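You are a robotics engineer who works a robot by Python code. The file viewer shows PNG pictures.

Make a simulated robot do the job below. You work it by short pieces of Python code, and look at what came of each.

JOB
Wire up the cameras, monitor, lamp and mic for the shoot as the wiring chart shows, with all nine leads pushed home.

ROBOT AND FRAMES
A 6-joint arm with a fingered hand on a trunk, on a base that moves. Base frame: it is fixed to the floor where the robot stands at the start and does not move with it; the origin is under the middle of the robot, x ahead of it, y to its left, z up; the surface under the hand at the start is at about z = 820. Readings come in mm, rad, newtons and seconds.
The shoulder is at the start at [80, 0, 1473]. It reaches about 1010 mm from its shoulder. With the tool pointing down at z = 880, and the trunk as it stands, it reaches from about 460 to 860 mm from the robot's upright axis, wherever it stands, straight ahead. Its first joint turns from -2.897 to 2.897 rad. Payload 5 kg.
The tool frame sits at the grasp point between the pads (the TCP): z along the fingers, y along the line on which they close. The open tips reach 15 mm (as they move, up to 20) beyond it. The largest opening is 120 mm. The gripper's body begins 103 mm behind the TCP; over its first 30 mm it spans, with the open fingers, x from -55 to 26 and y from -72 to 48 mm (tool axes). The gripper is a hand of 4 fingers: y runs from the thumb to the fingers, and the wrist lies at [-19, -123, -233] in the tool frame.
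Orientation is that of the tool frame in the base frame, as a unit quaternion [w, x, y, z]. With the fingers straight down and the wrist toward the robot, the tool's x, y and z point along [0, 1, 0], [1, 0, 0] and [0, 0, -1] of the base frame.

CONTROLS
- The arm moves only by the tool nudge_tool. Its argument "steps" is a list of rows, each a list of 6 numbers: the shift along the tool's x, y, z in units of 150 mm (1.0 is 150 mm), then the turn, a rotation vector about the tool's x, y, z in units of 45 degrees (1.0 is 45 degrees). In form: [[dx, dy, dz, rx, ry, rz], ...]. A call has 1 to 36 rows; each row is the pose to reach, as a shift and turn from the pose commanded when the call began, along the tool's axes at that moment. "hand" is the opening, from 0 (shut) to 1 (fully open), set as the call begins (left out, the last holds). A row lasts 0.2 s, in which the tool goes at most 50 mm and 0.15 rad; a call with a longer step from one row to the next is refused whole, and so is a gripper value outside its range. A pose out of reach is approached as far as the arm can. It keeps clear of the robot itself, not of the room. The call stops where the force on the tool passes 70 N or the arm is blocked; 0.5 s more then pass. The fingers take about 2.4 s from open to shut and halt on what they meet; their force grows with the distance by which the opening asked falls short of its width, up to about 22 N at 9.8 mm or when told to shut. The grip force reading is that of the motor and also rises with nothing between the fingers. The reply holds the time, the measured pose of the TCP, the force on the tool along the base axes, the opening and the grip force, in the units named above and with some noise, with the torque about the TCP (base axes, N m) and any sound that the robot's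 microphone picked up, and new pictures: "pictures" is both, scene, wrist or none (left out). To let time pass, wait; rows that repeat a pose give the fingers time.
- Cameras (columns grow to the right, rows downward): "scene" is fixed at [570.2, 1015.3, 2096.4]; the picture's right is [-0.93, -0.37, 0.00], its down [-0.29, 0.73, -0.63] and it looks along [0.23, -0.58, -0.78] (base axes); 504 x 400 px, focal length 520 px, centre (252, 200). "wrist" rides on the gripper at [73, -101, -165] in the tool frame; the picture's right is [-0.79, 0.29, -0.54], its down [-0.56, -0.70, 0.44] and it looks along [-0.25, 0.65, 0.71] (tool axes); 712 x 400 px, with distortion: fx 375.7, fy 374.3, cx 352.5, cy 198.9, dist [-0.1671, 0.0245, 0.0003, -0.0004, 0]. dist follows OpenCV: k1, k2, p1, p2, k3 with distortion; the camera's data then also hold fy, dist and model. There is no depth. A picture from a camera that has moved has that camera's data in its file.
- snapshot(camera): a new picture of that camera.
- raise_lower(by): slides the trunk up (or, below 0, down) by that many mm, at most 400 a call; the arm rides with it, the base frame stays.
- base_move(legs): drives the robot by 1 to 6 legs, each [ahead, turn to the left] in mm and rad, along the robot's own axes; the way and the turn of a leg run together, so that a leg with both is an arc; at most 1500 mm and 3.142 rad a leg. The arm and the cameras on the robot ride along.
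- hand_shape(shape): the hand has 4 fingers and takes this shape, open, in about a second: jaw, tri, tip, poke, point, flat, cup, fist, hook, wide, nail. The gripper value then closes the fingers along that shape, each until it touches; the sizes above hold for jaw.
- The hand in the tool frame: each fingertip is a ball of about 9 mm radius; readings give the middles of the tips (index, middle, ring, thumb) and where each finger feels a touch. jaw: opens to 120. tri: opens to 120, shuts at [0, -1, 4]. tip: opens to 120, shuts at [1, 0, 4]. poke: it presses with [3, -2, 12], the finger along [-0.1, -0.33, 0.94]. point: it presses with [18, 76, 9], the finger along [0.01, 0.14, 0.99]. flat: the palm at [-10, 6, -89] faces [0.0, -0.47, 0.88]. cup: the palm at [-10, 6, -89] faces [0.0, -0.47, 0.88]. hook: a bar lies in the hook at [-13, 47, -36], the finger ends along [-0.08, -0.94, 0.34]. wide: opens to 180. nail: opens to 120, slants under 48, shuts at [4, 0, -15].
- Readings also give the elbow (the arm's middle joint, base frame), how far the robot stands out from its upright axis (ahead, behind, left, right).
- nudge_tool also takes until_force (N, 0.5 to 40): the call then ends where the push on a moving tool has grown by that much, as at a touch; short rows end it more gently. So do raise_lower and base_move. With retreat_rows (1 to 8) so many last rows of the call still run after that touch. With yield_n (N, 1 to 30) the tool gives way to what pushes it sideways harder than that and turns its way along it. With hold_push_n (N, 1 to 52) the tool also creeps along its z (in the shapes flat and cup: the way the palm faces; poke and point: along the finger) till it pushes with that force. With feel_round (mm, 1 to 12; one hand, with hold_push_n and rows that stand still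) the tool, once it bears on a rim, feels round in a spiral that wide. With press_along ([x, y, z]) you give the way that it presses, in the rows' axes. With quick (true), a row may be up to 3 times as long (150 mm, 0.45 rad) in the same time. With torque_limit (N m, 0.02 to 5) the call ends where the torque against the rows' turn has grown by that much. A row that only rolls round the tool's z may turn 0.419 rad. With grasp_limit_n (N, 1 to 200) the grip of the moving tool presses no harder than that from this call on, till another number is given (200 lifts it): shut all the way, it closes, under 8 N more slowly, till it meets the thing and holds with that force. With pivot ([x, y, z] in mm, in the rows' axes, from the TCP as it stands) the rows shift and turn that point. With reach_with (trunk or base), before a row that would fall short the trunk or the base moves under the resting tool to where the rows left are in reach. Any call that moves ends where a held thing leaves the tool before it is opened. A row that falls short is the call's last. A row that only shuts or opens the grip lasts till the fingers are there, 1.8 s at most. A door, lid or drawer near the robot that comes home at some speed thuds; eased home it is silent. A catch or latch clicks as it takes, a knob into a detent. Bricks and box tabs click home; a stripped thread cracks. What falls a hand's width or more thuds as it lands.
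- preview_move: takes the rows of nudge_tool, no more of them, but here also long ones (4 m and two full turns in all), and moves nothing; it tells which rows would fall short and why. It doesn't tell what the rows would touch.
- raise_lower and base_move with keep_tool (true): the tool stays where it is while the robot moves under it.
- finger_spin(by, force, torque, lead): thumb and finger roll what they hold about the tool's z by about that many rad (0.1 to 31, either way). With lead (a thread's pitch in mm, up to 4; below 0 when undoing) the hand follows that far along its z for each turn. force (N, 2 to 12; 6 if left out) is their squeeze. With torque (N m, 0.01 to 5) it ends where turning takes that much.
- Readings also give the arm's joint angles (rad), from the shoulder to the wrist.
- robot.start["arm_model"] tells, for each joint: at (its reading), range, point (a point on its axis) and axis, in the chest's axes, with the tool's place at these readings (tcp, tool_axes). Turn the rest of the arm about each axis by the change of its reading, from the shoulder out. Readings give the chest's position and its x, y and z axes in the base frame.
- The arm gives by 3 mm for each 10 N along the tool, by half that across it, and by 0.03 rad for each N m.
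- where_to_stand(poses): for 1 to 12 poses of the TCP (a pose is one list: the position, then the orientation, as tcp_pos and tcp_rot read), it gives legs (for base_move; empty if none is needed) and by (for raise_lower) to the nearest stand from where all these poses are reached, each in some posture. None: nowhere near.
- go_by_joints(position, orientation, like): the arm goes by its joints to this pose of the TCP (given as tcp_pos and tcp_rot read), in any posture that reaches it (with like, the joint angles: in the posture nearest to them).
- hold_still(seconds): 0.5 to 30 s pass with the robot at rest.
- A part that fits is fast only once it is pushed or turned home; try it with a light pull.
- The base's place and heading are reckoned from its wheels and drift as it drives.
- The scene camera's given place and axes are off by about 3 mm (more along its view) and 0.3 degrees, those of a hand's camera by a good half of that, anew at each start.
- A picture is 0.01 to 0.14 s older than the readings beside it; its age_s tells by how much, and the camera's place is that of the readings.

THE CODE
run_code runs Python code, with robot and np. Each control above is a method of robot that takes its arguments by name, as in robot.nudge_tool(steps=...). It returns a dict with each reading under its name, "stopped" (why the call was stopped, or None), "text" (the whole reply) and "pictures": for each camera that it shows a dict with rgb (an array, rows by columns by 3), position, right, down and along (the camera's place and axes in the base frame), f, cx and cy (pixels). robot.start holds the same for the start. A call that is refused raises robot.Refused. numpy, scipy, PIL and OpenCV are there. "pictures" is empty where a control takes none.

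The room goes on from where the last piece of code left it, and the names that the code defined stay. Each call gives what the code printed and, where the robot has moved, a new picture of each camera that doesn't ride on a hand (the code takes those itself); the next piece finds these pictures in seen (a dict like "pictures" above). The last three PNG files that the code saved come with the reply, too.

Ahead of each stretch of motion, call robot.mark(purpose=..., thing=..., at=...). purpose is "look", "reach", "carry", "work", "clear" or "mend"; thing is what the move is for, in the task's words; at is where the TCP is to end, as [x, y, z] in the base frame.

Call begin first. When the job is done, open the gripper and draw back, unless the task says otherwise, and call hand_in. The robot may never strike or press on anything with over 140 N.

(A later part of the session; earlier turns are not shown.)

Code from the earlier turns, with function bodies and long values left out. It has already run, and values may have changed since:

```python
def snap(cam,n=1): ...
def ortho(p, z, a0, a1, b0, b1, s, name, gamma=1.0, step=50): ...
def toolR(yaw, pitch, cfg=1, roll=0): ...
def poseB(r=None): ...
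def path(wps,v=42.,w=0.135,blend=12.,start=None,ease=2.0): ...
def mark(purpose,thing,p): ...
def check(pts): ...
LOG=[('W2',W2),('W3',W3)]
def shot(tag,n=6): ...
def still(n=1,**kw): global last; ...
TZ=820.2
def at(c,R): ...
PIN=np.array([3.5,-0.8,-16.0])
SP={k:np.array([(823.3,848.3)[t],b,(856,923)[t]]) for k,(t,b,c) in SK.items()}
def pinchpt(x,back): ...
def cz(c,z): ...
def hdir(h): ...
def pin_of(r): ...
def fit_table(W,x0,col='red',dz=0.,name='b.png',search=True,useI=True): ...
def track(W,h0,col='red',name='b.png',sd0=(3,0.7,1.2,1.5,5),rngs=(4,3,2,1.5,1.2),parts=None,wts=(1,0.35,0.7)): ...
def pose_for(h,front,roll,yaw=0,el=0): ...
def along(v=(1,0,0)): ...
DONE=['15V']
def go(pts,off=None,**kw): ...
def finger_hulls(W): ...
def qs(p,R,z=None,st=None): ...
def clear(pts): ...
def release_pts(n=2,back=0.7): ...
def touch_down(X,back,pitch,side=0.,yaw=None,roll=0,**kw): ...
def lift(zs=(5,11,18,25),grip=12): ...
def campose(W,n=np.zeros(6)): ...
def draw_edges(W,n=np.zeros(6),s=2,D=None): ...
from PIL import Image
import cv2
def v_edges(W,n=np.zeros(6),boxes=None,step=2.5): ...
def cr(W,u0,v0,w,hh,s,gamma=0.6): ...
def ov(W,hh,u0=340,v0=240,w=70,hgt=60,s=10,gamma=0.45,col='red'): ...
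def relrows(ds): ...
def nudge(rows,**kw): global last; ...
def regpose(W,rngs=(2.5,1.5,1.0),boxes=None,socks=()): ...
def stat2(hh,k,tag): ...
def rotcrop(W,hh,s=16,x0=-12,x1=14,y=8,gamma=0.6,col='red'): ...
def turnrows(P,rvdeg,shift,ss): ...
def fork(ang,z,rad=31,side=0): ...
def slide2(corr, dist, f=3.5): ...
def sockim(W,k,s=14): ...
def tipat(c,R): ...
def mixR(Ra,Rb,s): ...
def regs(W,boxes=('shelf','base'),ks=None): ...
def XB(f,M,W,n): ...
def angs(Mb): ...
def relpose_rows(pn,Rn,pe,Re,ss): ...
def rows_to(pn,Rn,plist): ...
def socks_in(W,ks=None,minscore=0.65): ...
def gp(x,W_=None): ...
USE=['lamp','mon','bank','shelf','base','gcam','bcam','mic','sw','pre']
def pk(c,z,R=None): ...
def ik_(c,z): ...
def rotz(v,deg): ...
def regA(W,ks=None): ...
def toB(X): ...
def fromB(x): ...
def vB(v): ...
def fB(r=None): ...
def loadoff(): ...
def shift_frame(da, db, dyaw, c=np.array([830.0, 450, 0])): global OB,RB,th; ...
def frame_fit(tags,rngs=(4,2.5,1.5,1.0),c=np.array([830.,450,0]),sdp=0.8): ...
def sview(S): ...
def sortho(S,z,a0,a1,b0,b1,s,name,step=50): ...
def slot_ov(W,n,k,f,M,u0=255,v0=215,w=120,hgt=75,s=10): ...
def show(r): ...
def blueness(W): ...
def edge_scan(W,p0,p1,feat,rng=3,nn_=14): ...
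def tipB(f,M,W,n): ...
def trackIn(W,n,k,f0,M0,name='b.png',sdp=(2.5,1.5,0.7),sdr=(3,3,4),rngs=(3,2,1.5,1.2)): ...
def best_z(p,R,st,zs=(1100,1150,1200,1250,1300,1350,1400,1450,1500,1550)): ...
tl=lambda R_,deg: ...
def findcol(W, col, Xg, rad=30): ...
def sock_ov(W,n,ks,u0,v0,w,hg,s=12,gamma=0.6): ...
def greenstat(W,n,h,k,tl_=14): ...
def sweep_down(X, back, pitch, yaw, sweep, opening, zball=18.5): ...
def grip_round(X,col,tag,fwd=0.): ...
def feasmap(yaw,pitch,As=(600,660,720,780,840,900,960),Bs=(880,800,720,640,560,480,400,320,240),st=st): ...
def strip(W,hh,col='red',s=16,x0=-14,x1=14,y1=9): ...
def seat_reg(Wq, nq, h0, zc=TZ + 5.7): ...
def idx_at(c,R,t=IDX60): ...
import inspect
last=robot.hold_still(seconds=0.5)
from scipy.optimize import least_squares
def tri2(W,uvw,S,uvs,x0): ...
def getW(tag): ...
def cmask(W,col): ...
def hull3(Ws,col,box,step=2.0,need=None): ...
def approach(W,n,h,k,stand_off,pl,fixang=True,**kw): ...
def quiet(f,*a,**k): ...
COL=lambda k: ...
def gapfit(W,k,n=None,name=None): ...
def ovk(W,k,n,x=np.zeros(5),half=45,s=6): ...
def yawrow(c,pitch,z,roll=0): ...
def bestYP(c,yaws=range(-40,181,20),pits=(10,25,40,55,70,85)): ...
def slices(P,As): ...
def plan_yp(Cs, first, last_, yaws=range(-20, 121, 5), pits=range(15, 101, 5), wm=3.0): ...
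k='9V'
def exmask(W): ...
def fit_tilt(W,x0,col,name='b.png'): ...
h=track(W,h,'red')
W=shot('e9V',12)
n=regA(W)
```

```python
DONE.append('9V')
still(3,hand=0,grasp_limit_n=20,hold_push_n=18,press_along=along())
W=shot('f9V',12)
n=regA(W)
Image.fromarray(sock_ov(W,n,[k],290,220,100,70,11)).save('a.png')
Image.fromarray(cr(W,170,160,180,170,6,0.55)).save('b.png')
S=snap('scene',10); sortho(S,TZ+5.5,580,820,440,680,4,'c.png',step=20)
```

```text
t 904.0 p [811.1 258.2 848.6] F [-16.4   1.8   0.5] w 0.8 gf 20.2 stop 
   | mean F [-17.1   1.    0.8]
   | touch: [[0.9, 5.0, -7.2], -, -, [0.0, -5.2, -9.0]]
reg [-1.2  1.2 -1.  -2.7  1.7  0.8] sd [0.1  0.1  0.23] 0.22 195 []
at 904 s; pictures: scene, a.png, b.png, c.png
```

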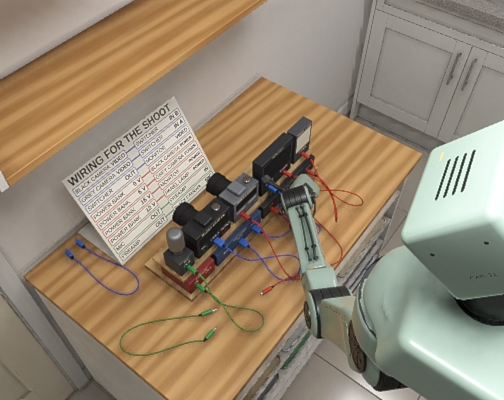

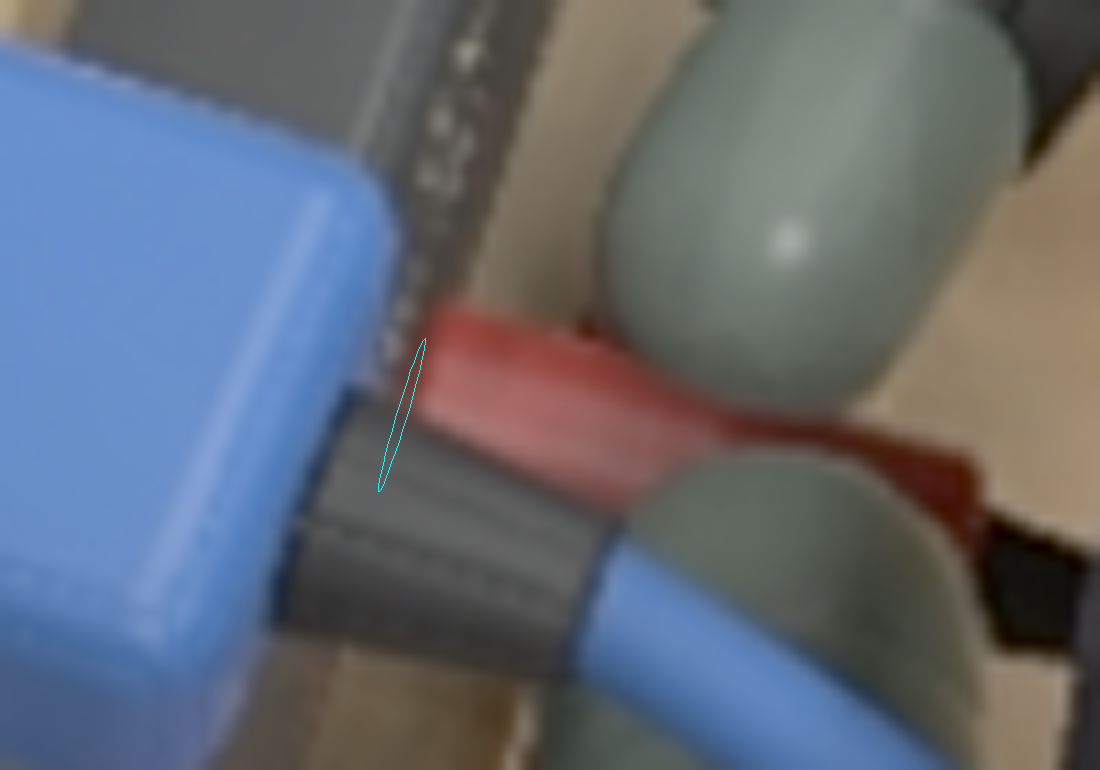

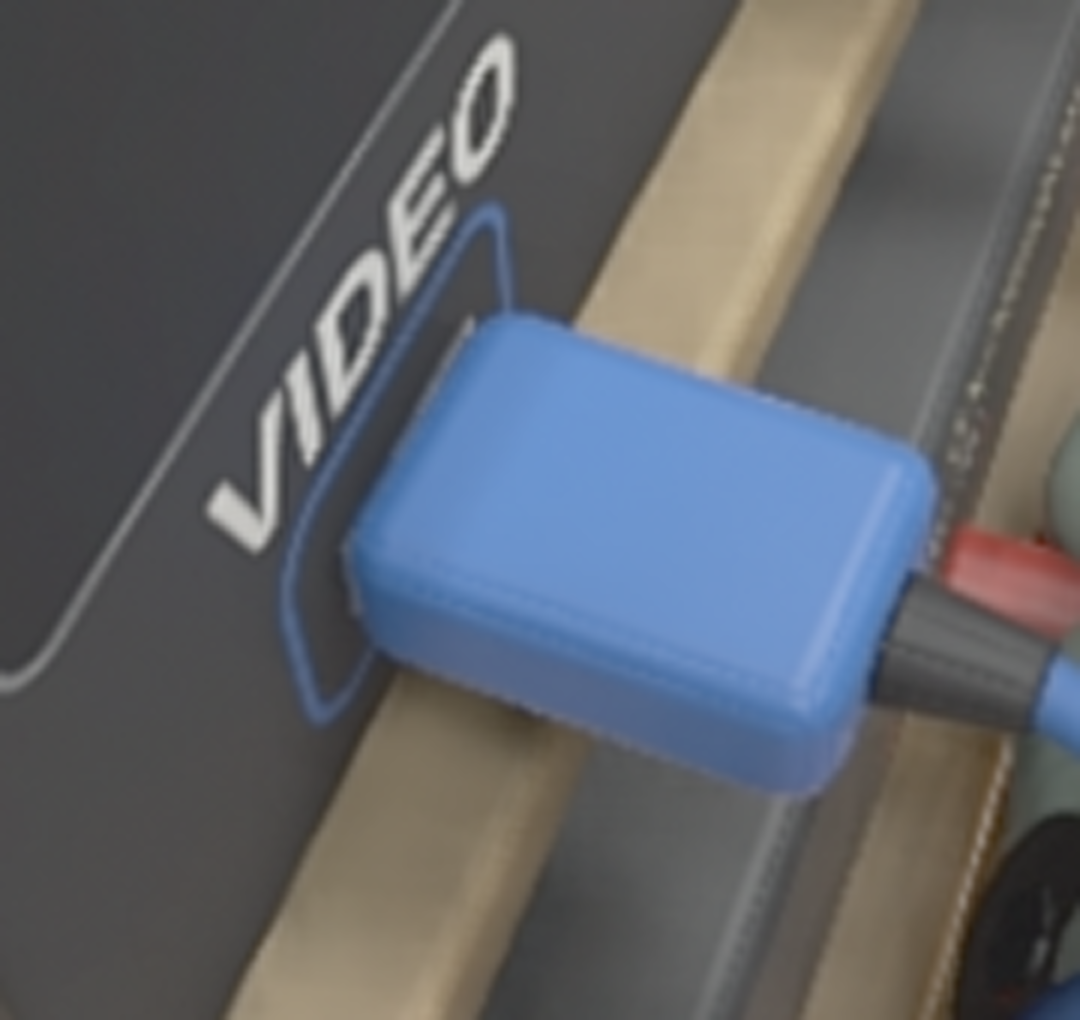

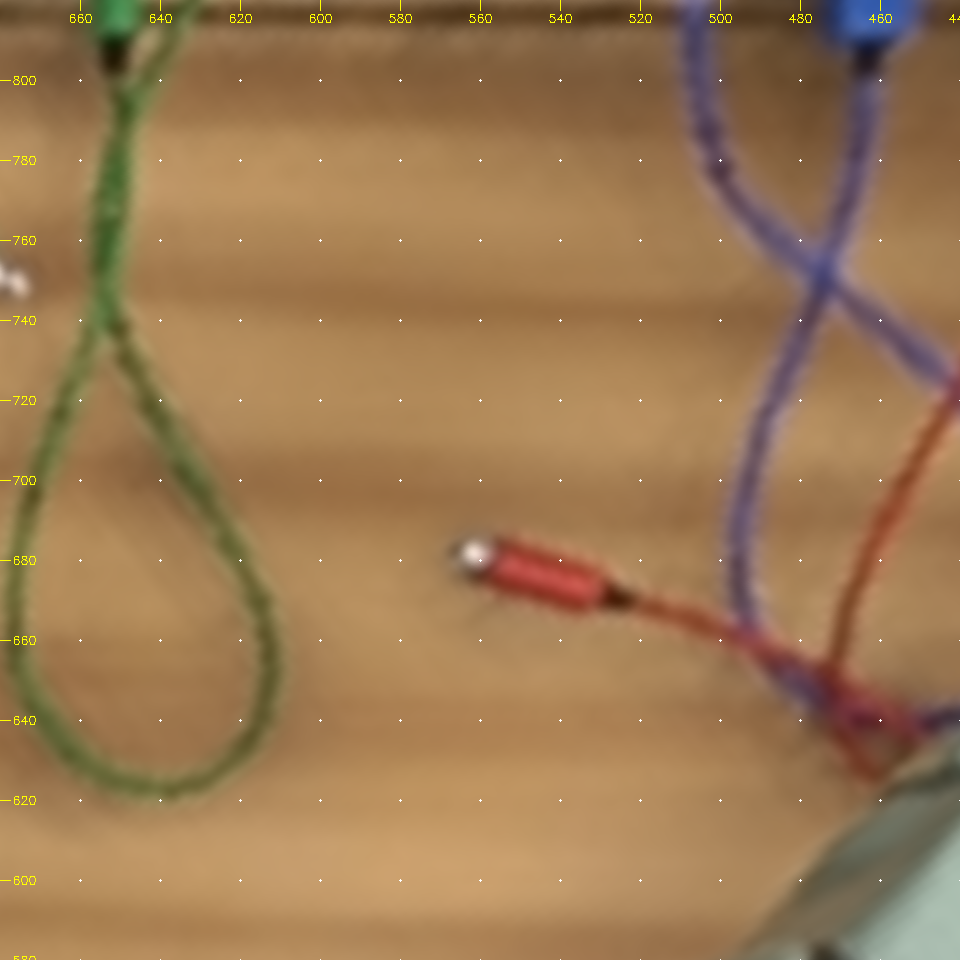

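```python
p0,R0,rel=release_pts(2,0.7)
X=np.array([680,556,TZ+5.5,75,0]); c=pinchpt(X,19.5); Rg_=toolR(70,24); print(qs(*at(cz(c,TZ+9),Rg_)))
pts=path([(p0+[-10,0,20],R0),(p0+[-34,2,48],R0),(p0+[-60,8,95],R0)],v=15,w=0.1,blend=8,start=(p0,R0))
mark('clear','red lead in power bank 9 V',pts[-1][0])
go(rel+pts,off=loadoff(),hand=21/120)
W=shot('rel9V',4); Image.fromarray(W['rgb']).save('a.png')
```

```text
(array([ 0.93, -0.03,  1.65,  0.68, -1.27, -0.51]), np.float64(0.74))
t 906.6 p [746.8 266.9 943.5] F [-0.1 -0.   1.3] w 23.6 gf 0.1 stop
at 907 s; pictures: scene, a.png
```

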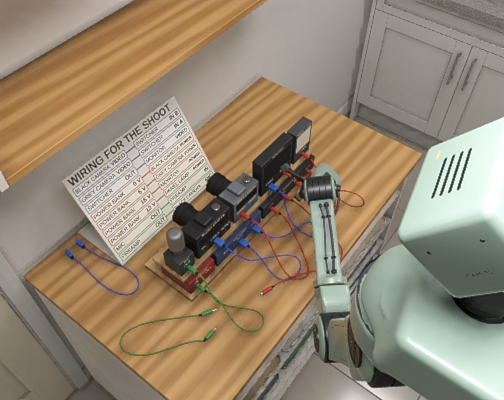

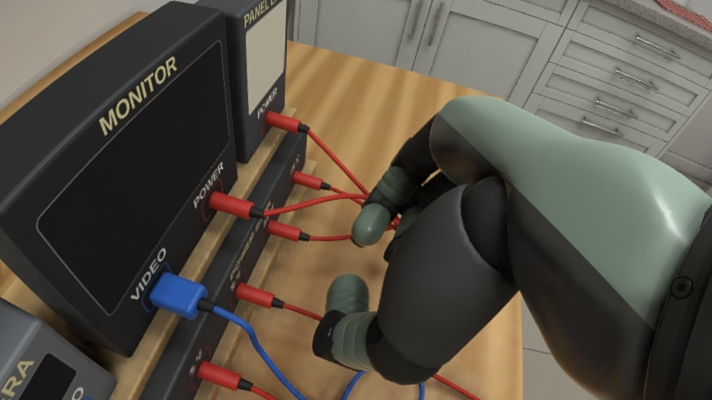

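```python
wps=[at([715,370,975],toolR(20,24)),at([685,490,935],toolR(55,24)),at(cz(c,TZ+62),toolR(68,24)),at(cz(c,TZ+32),Rg_)]
pts=path(wps,v=36,w=0.125,blend=9); check(pts); clear(pts)
mark('reach','red lead (free plug)',at(cz(c,TZ+9),Rg_)[0])
go(pts,hand=21/120)
W=shot('hovR2t',8); Image.fromarray(W['rgb']).save('a.png')
ortho(W,TZ+5.5,640,720,500,600,8,'c.png',step=10)
X=fit_table(W,[680,556,75],'red')
```

```text
n 12 qmin [ 0.86 -0.04  1.63 -0.15 -1.38 -0.48] qmax [ 0.95  0.29  1.93  0.67 -1.17  0.86] nan 0 maxstep 0.14
clearance cam, wrist, body [141. 208. 117.] at rows [ 0  0 11]
t 909.4 p [676.4 538.6 838.6] F [-0.3 -0.2 -0.1] w 23.6 gf 0.1 stop 
table [680.2 552.7 825.7  73.2   0. ] res 0.09 n 102
at 909 s; pictures: scene, a.png, c.png, b.png
```

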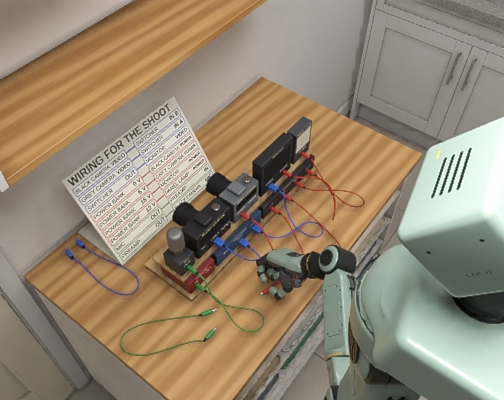

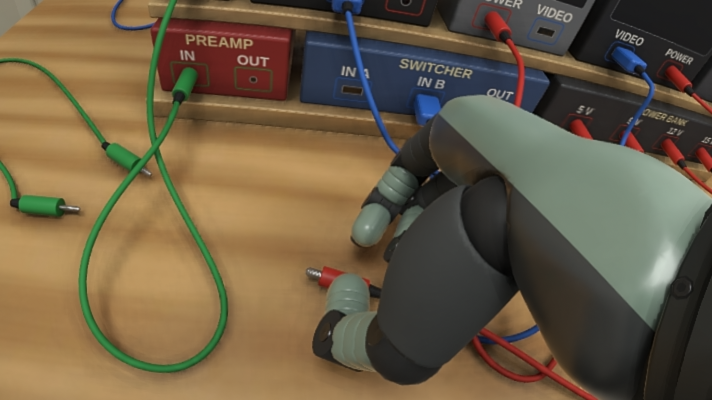

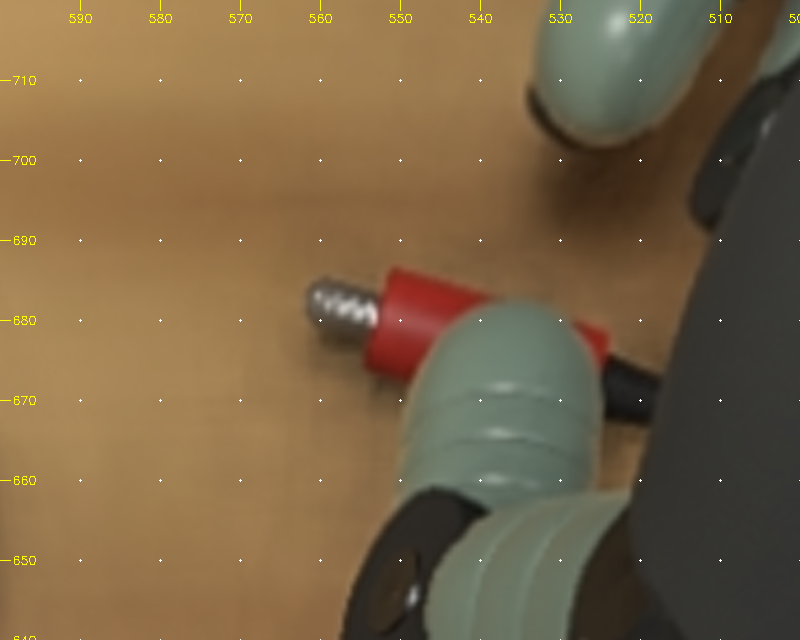

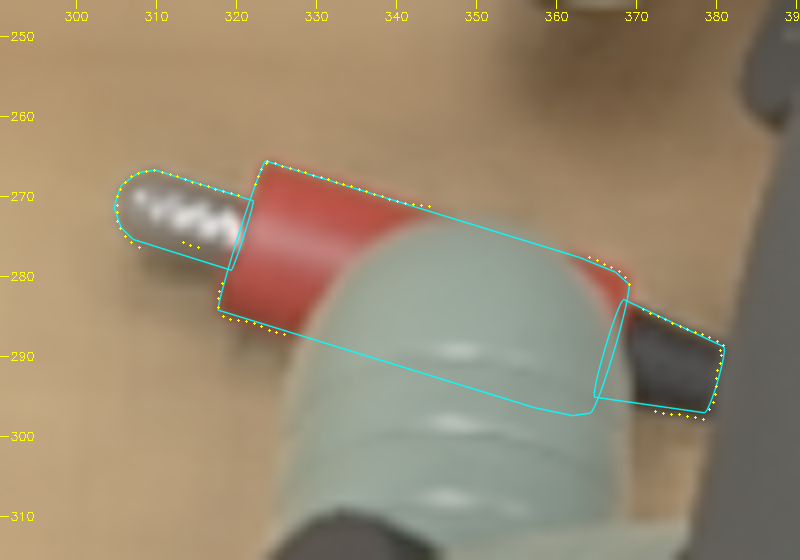

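```python
EXCOL=[]
touch_down(X,20.5,24,0,X[3]-5)
h0=grip_round(X,'red','gR2t')
Wq=LOG[-1][1]; nq=regA(Wq); h1=seat_reg(Wq,nq,h0,zc=TZ+5.7); pin=pin_of(last); s=(pin-h1[:3])@hdir(h1); print(h1.round(1),(h1[:3]+s*hdir(h1)-pin).round(1))
```

```text
t 911.2 p [676.9 537.2 814.9] F [-0.2  0.3  0.7] w 23.6 gf 0.0 stop stopped in row 7: the force on the
   | touch: [-, -, -, [-3.1, -23.3, -6.4]]
pinch [675.7 533.8 830.6] aim [674.3 533.1 825.7] tips z [9.8, 11.0]
t 913.5 p [676.8 536.8 814.8] F [-0.3  0.9  3.4] w 5.2 gf 5.7 stop 
   | mean F [-0.1  0.3  2.9]
   | touch: [[3.6, 3.9, -12.6], -, -, [3.6, -7.9, -11.3]]
t 914.3 p [676.7 536.8 814.6] F [ 0.7 -0.3  3. ] w 4.2 gf 15.1 stop 
   | mean F [-0.   0.   2.5]
   | touch: [[4.2, 3.8, -12.4], -, -, [3.7, -8.6, -11.2]]
table [678.8 552.2 826.2  72.8   0. ] res 0.09 n 105
h [18.5 -3.8 -4.5 -4.6 23.9] back 17.7 axis-pin [-1.7  0.5  4. ]
reg [-0.2  1.3 -0.4 -0.   0.6  1.5] sd [0.17 0.15 0.33] 0.14 380 [('PRE_OUT', [0.0, -0.0]), ('IN_A', [0.1, 0.0])]
[18.5 -3.9 -4.6 -4.6 23.9] [-1.7  0.4  3.9]
at 914 s; pictures: scene, b.png, a.png
```

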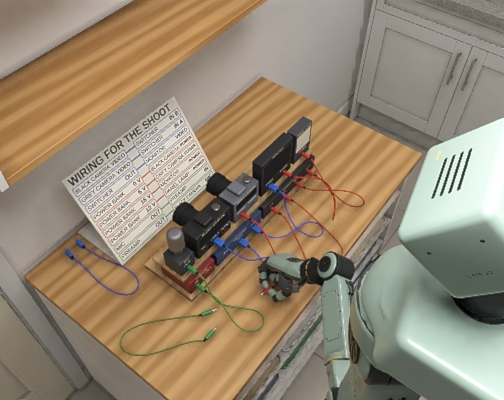

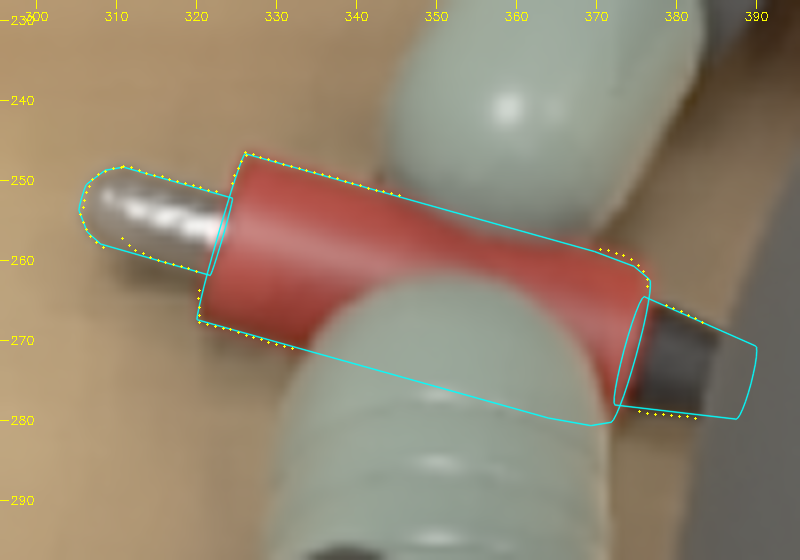

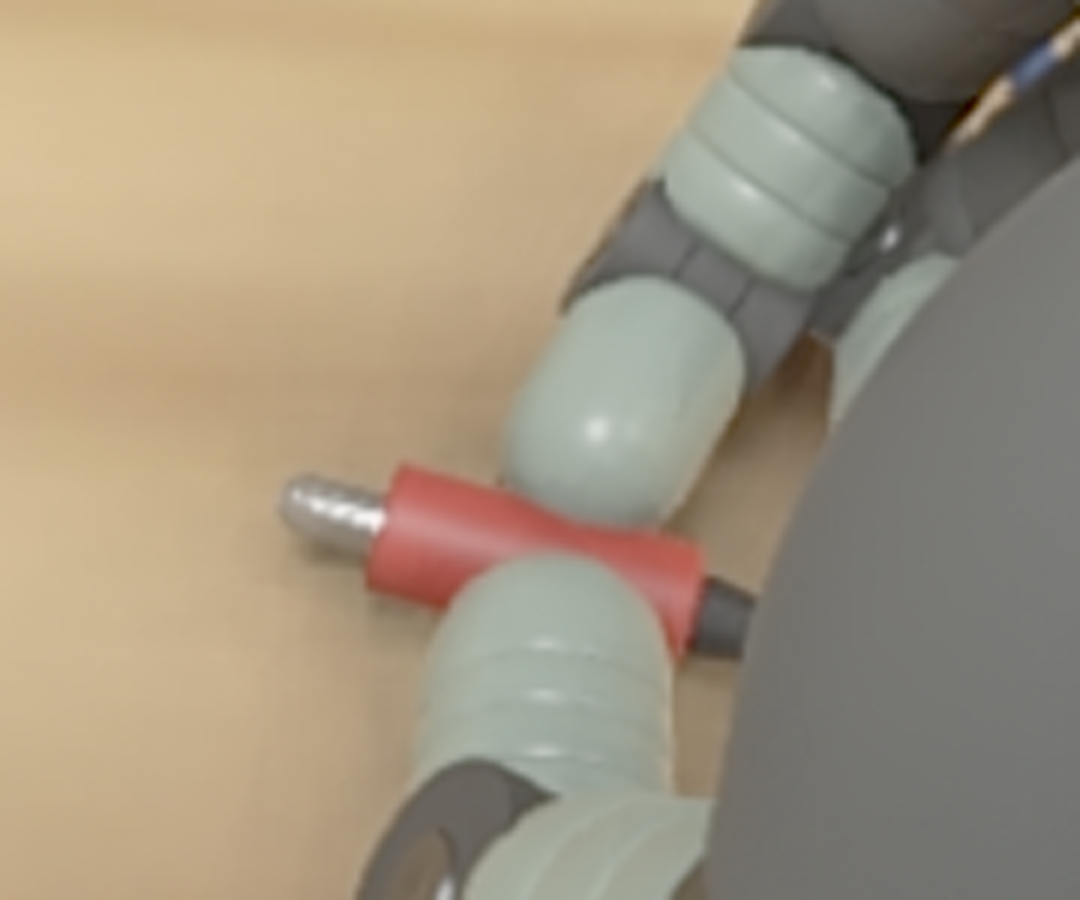

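```python
k='BC_PWR'
pf,Rf=pose_for(h0,SP[k]+[-26,0,3],12); cf=pf+Rf@PIN
ft=np.array(last['fingertips']); print([(pf+Rf@f_).round() for f_ in ft],qs(pf,Rf))
p,R=poseB(); c0=p+R@PIN
up=lift((5,11,18,25))
wps=[at(c0+[8,-8,65],toolR(58,24)),at([735,505,935],toolR(20,24,1,6)),(pf+[-22,0,4],Rf),(pf,Rf)]
pts=up+path(wps,v=17,w=0.1,blend=10,start=up[-1]); check(pts); clear(pts)
assert (Rf@ft[3])[2]>(Rf@ft[0])[2]
mark('carry','red lead to black camera power',pf)
go(pts,grasp_limit_n=15,hand=0)
EXCOL=['blue']
W=shot('aBP',10); Image.fromarray(W['rgb']).save('a.png')
n=regA(W); h=track(W,h0,'red'); greenstat(W,n,h,k,9.5)
Image.fromarray(sock_ov(W,n,[k],240,200,140,100,8)).save('c.png')
```

```text
[array([805., 494., 928.]), array([770., 498., 973.]), array([747., 502., 972.]), array([805., 516., 935.])] (array([ 0.43,  0.18,  1.76, -0.32, -1.47,  1.36]), np.float64(0.54))
n 20 qmin [ 0.43 -0.08  1.68 -0.32 -1.48 -0.49] qmax [ 0.94  0.18  1.98  0.66 -1.23  1.36] nan 0 maxstep 0.15
clearance cam, wrist, body [101. 143.  60.] at rows [19 19 19]
t 918.7 p [806.8 503.3 912. ] F [ 0.4  0.  -1.4] w 2.5 gf 7.3 stop 
   | touch: [[3.7, 3.4, -10.9], -, -, [3.3, -8.0, -12.0]]
reg [0.1 1.7 0.9 1.7 3.9 2.8] sd [0.04 0.1  0.09] 0.26 377 []
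held [18.8 -3.9 -2.8 -4.7 24.4] res 0.18 | back 18.9 axis-pin [-2.1 -0.3  4.6] | bench [823.1 503.7 922.4   0.1  -0.6]
front [-25.64   0.69  -0.53] tip [-16.14   0.74  -0.67] [ 0.3 -0.8]
at 919 s; pictures: scene, a.png, b.png, c.png
```

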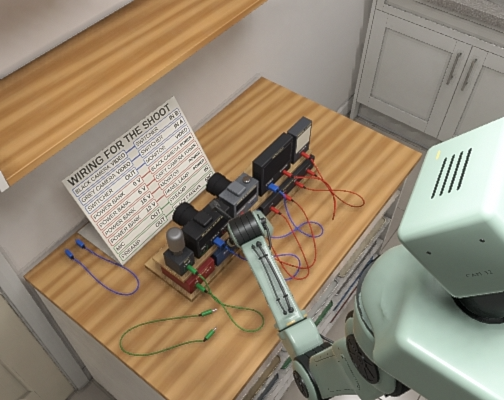

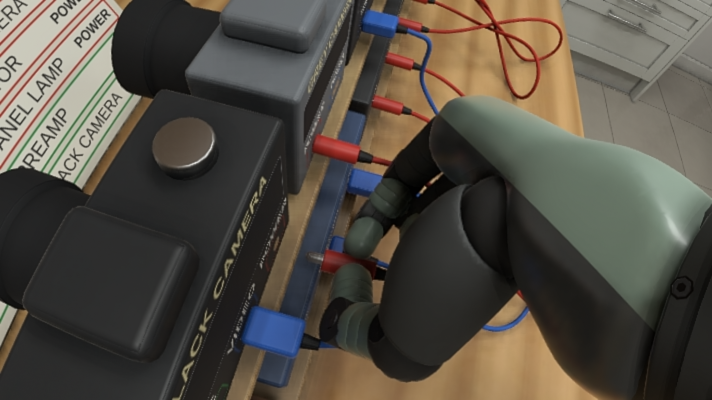

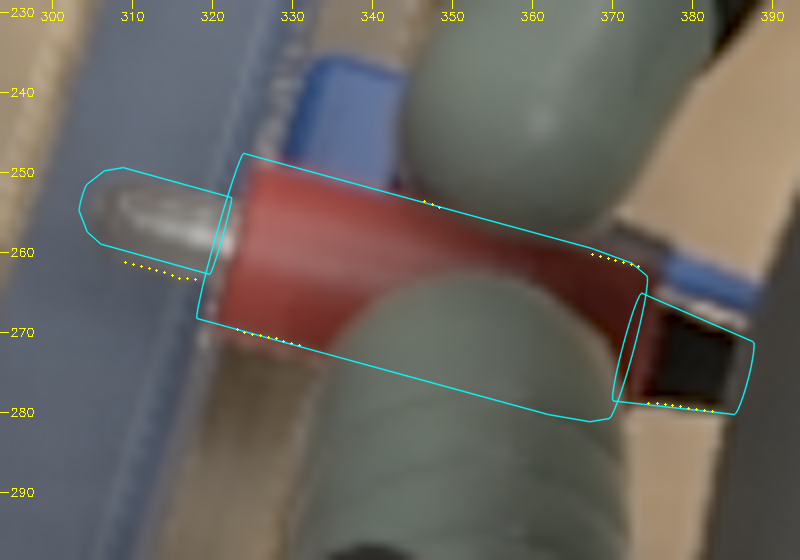

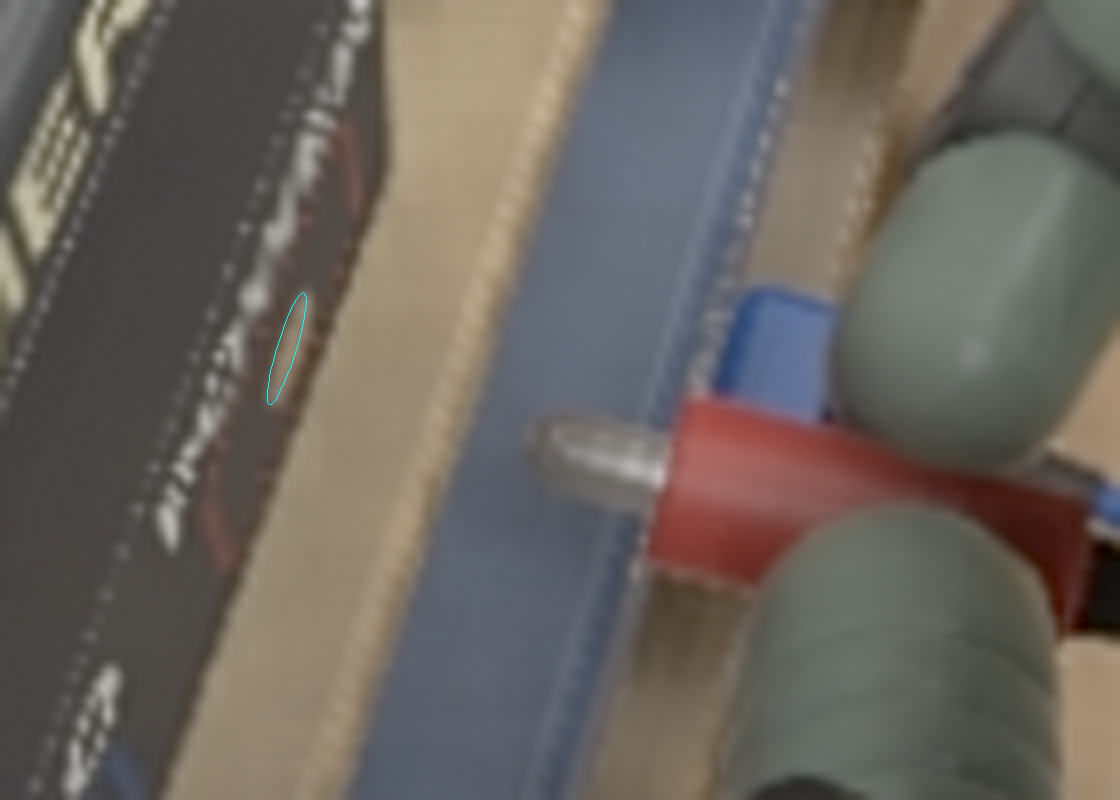

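```python
EXCOL=[]
h=track(W,h0,'red'); greenstat(W,n,h,k,9.5)
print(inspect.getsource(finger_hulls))
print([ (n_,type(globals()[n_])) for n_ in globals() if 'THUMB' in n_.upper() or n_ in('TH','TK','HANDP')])
```

```text
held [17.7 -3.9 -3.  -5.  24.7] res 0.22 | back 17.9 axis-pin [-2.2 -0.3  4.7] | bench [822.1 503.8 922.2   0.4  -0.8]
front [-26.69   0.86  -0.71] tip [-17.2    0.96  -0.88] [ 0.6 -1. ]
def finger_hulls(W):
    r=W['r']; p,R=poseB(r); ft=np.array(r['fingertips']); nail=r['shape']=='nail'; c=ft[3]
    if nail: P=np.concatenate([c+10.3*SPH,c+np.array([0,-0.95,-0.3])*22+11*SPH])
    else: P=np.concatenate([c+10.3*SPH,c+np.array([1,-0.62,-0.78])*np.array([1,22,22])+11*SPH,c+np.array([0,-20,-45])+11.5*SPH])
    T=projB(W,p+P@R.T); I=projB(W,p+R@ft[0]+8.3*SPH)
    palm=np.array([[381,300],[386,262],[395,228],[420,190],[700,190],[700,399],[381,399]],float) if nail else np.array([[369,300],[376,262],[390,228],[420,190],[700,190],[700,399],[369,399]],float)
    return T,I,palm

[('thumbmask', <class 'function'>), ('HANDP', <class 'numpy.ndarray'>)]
at 919 s; pictures: b.png
```

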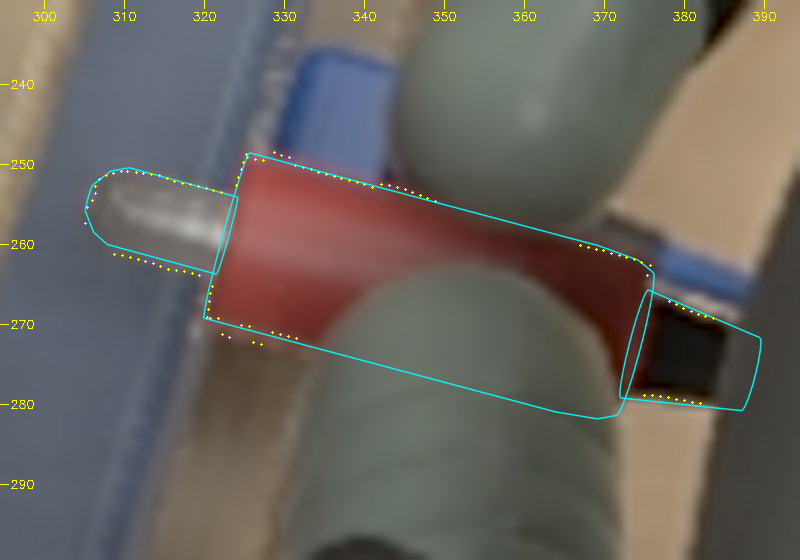

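```python
approach(W,n,h,k,3.2,9.5,fixang=False,hand=0,grasp_limit_n=15,until_force=4)
W=shot('bBP',10)
n=regA(W); h=track(W,h,'red'); e=greenstat(W,n,h,k,9.5)
Image.fromarray(sock_ov(W,n,[k],260,210,110,80,10)).save('a.png')
```

```text
move [14.  -1.   0.9]
t 919.9 p [822.5 504.1 914.1] F [0.2 0.5 0.2] w 2.5 gf 6.5 stop 
   | touch: [[4.1, 2.8, -10.8], -, -, [4.0, -7.9, -12.9]]
reg [-0.4  2.8  3.   5.7  1.9  3.5] sd [0.07 0.32 0.18] 0.36 265 []
held [17.9 -3.8 -3.2 -5.1 24. ] res 0.18 | back 17.8 axis-pin [-2.1 -0.2  4.7] | bench [837.8 504.4 924.6   0.4  -0.1]
front [-11.53   2.36   3.73] tip [-2.03  2.47  3.7 ] [ 0.6 -0.2]
at 920 s; pictures: scene, b.png, a.png
```

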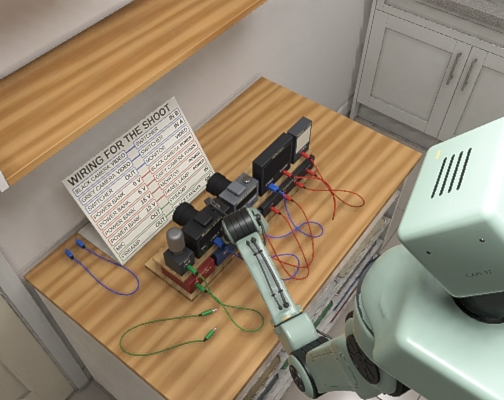

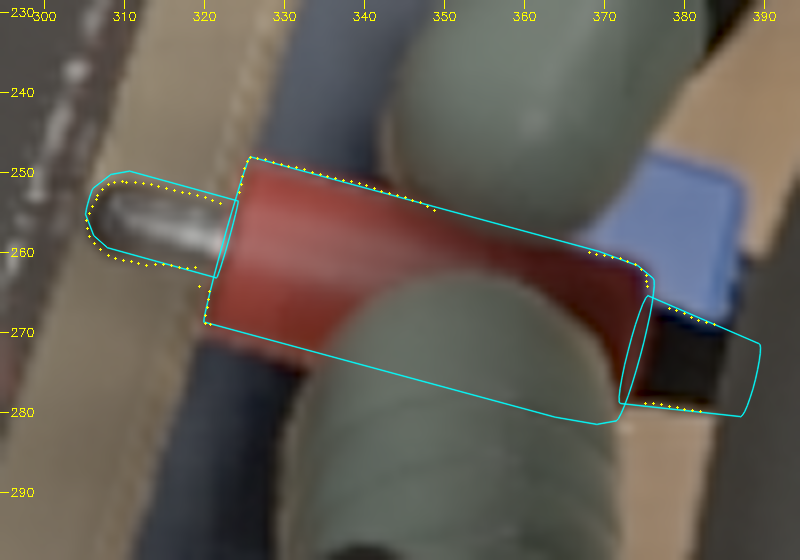

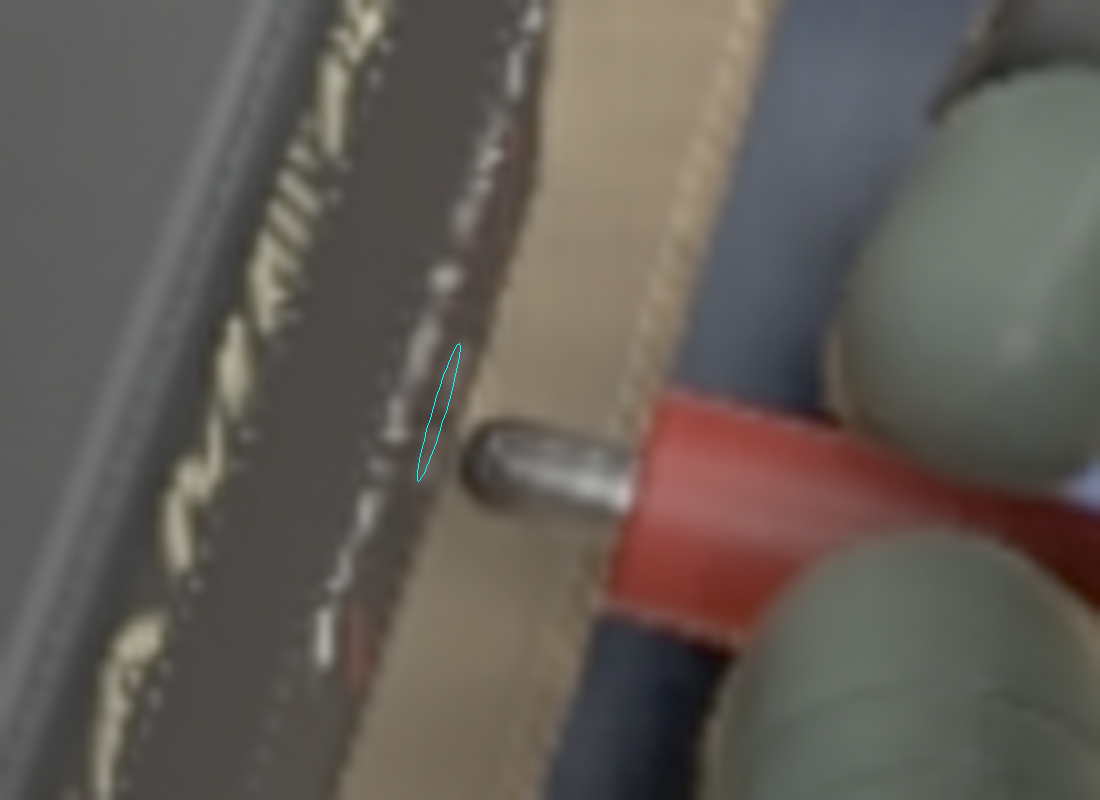

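```python
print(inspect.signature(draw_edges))
def regB(W,boxes=None,rngs=(3.0,2.0,1.2,0.8,0.6),**k):
    n,sd,md,cnt=regpose(W,boxes=boxes or USE,socks=(),rngs=rngs); return n,sd,md,cnt
for W_,nm in ((getW('aBP'),'a'),(W,'b')):
  for bx in (USE,['gcam','bcam','shelf'],['bcam','sw','shelf','pre'],['gcam','bcam','mon','sw']):
    n_,sd,md,cnt=regB(W_,bx); print(nm,bx if bx is not USE else 'all',n_.round(1),sd[:3].round(2),round(md,2),cnt,end=' | '); greenstat(W_,n_,h,k,9.5)
def reg_ov(W,n,name,s=2,box=(0,0,420,400)):
    u0,v0,w,hg=box; im=cr(W,u0,v0,w,hg,s,0.55).copy()
    for k_,E,uv,nn,dist in v_edges(W,n,USE,2.5):
        for u,v in uv[E[:,6]==1]: cv2.circle(im,(int((u-u0+.5)*s),int((v-v0+.5)*s)),1,(0,255,255),-1)
    Image.fromarray(im).save(name)
reg_ov(W,regB(W)[0],'a.png',3)
```

```text
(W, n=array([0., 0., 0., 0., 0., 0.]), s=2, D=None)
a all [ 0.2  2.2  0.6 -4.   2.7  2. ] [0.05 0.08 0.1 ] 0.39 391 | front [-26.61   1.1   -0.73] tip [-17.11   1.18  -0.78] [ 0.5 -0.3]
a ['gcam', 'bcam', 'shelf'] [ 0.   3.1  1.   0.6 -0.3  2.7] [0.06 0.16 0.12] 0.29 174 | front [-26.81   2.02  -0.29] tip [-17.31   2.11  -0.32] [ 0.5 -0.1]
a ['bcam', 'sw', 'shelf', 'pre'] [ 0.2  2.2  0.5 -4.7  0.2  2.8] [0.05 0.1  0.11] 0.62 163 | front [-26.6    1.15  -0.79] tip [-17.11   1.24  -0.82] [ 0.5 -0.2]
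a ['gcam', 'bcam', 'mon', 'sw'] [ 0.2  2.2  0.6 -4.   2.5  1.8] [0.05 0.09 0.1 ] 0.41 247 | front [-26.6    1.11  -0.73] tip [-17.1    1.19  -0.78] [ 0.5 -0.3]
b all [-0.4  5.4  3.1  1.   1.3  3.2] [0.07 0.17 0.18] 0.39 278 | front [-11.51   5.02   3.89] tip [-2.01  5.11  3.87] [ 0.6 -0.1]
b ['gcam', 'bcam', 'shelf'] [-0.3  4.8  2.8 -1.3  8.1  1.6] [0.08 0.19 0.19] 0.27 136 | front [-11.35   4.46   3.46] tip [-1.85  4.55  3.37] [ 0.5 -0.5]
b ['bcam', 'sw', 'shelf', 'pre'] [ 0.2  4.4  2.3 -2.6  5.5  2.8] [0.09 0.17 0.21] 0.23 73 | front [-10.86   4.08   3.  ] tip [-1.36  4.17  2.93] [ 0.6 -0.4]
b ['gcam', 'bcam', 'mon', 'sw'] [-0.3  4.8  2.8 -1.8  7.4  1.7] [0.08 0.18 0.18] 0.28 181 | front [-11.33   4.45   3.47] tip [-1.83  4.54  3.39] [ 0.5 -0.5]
at 920 s; pictures: a.png
```

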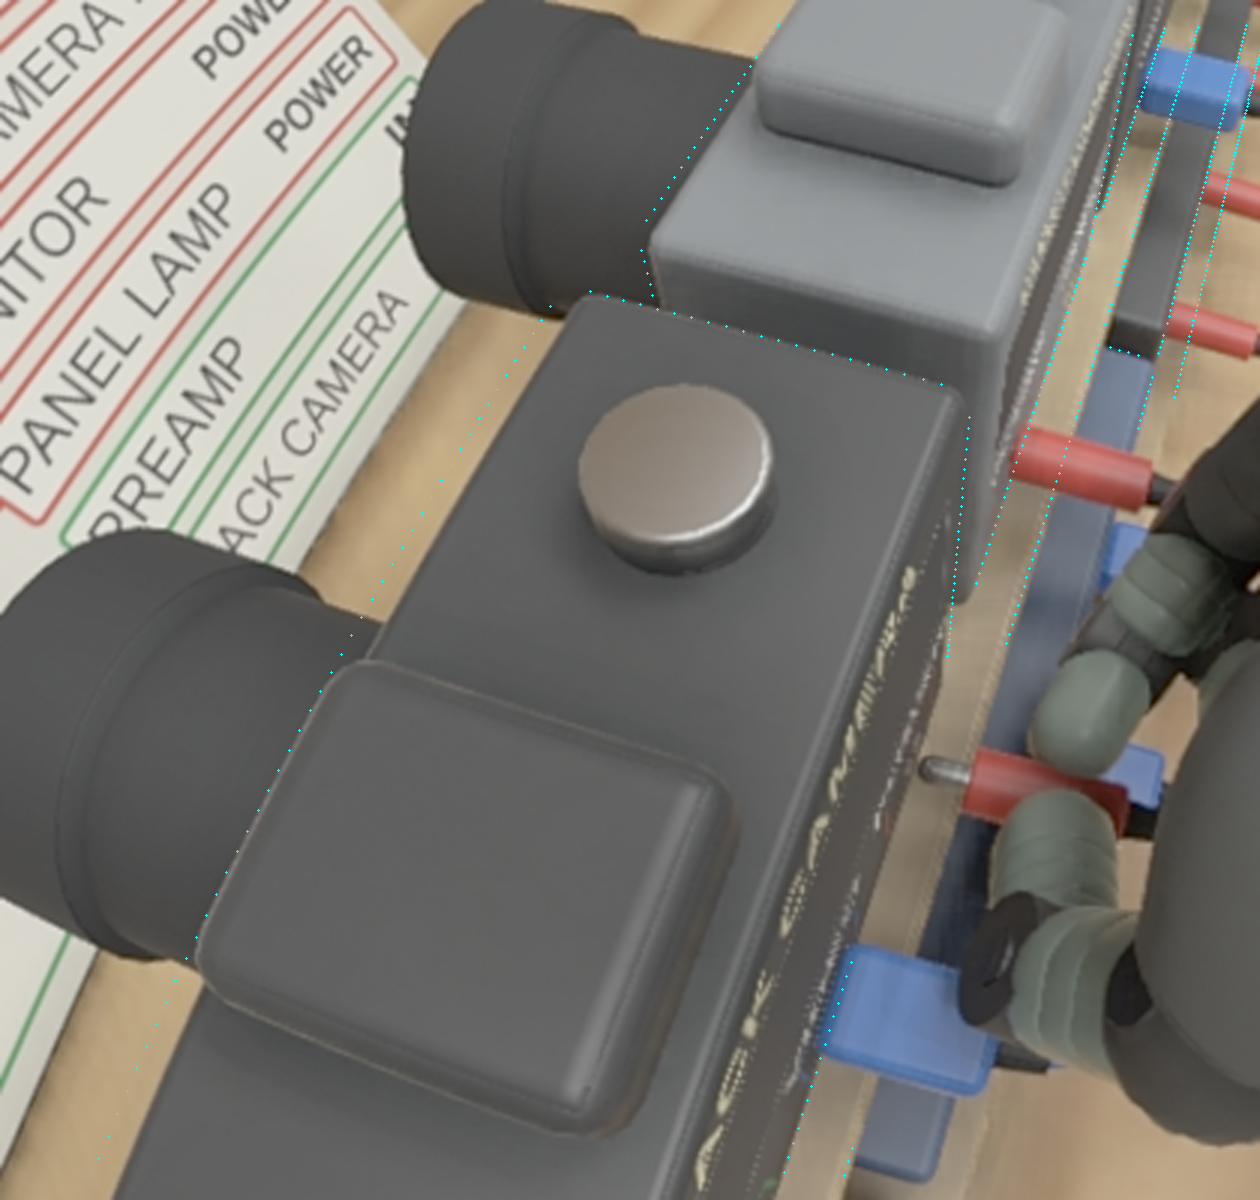

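```python
def handmask(W):
    m=np.zeros((400,712),np.uint8); T,I,palm=finger_hulls(W)
    poly=np.array([[296,235],[340,205],[372,170],[400,135],[432,98],[470,88],[560,125],[711,170],[711,399],[305,399],[308,300],[296,275]],np.int32); cv2.fillPoly(m,[poly],1); return m>0
def unp(W,uv):
    K=np.array([[W['f'],0,W['cx']],[0,W.get('fy',W['f']),W['cy']],[0,0,1.]]); x=cv2.undistortPointsIter(np.array(uv,float).reshape(-1,1,2),K,np.array(W['dist'],float),None,None,(3,50,1e-9)).reshape(-1,2); return np.c_[x,np.ones(len(x))]
def relreg(W1,n1,W2,name=None,sdt=0.8):
    g=lambda W:np.clip(255*(W['f32'].mean(2)/255)**0.6,0,255).astype(np.uint8)
    g1,g2=g(W1),g(W2); mk=~handmask(W1)
    mk&=~(cv2.dilate((cmask(W1,'red')|cmask(W1,'green')|cmask(W1,'blue')).astype(np.uint8),np.ones((7,7),np.uint8))>0)
    mk[:8]=mk[-8:]=False; mk[:,:8]=mk[:,-8:]=False
    p1=cv2.goodFeaturesToTrack(g1,900,0.01,5,mask=mk.astype(np.uint8),blockSize=5)
    lk=dict(winSize=(13,13),maxLevel=3,criteria=(3,50,0.001))
    p2,s1,_=cv2.calcOpticalFlowPyrLK(g1,g2,p1,None,**lk); pb,s2,_=cv2.calcOpticalFlowPyrLK(g2,g1,p2,None,**lk)
    ok=(s1[:,0]>0)&(s2[:,0]>0)&(np.linalg.norm(pb-p1,axis=2)[:,0]<0.25); p1=p1[ok,0]; p2=p2[ok,0]
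    ui=np.clip(np.round(p2).astype(int),0,[711,399]); ok=~handmask(W2)[ui[:,1],ui[:,0]]&(p2[:,0]>6)&(p2[:,0]<705)&(p2[:,1]>6)&(p2[:,1]<393); p1=p1[ok]; p2=p2[ok]
    o1,M1=campose(W1,n1); r1=unp(W1,p1)@M1.T; x2=unp(W2,p2)
    def res(n):
        o2,M2=campose(W2,n); r2=x2@M2.T; t=o2-o1; N=np.cross(t,r1); N/=np.linalg.norm(N,axis=1)[:,None]
        return np.r_[(r2*N).sum(1)/np.linalg.norm(r2,axis=1)*375/0.15,(n[0]-n1[0])/sdt*2,(n[1:3]-n1[1:3])/3,(n[3:]-n1[3:])/6]
    s=least_squares(res,np.array(n1,float),loss='cauchy',f_scale=1.5); e=np.abs(s.fun[:-6])*0.15
    sd=np.sqrt(np.diag(np.linalg.pinv(s.jac.T@s.jac)))
    print('rel',s.x.round(1),'sd',sd.round(2),'med px',np.median(e).round(3),'pts',len(e),'inl',int((e<0.3).sum()))
    if name:
        im=W2['rgb'].copy()
        for (u,v),e_ in zip(p2,e): cv2.circle(im,(int(u),int(v)),2,(0,255,0) if e_<0.3 else (255,0,0),-1)
        Image.fromarray(im).save(name)
    return s.x
Wa=getW('aBP'); na=quiet(regA,Wa); print(na.round(1),Wa.keys())
n2=relreg(Wa,na,W,'a.png'); greenstat(W,n2,h,k,9.5)
# check of the method on the 5 V and 9 V pictures
for t1,t2 in (('a5V','b5V'),('a9V','b9V')):
    A_,B_=getW(t1),getW(t2); n1_=quiet(regA,A_); print(quiet(regA,B_).round(1)); relreg(A_,n1_,B_)
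```

```text
[0.1 1.7 0.9 1.7 3.9 2.8] dict_keys(['position', 'right', 'down', 'along', 'f', 'cx', 'cy', 'fy', 'dist', 'model', 'age_s', 'rgb', 'f32', 'r', 'tp', 'given', '_lg', 'exblue', 'sq'])
rel [ 0.1  1.3 -0.6  0.9  3.9  3.8] sd [0.4  0.13 0.14 0.28 0.68 0.69] med px 0.037 pts 119 inl 111
front [-10.93   0.94   0.15] tip [-1.43  1.04  0.11] [ 0.6 -0.3]
[-1.4  2.   0.5 -0.3  0.9  0.3]
rel [-0.9  1.7  1.6 -1.1  2.2  0.6] sd [0.39 0.15 0.86 0.67 0.87 0.36] med px 0.193 pts 126 inl 78
[ 0.4 -0.1  0.  -1.8  1.6  1. ]
rel [-0.   0.   0.1 -1.9  1.6  0.6] sd [0.4  0.07 0.06 0.25 0.48 1.1 ] med px 0.101 pts 113 inl 90
at 920 s; pictures: a.png
```

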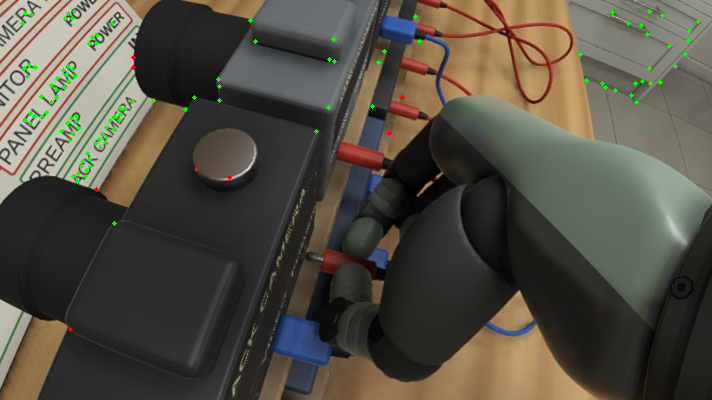

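```python
ims=[]
for W_,n_ in ((Wa,na),(W,n2)):
    ims.append(np.hstack([ovk(W_,k_,n_,half=50,s=5)[:350,:500] for k_ in ('BC_VID','GC_PWR')]))
Image.fromarray(np.vstack(ims)).save('a.png')
Image.fromarray(np.hstack([sock_ov(Wa,na,[k],255,215,45,60,12,0.45),sock_ov(W,n2,[k],282,222,45,60,12,0.45)])).save('b.png')
```

```text
at 920 s; pictures: a.png, b.png
```

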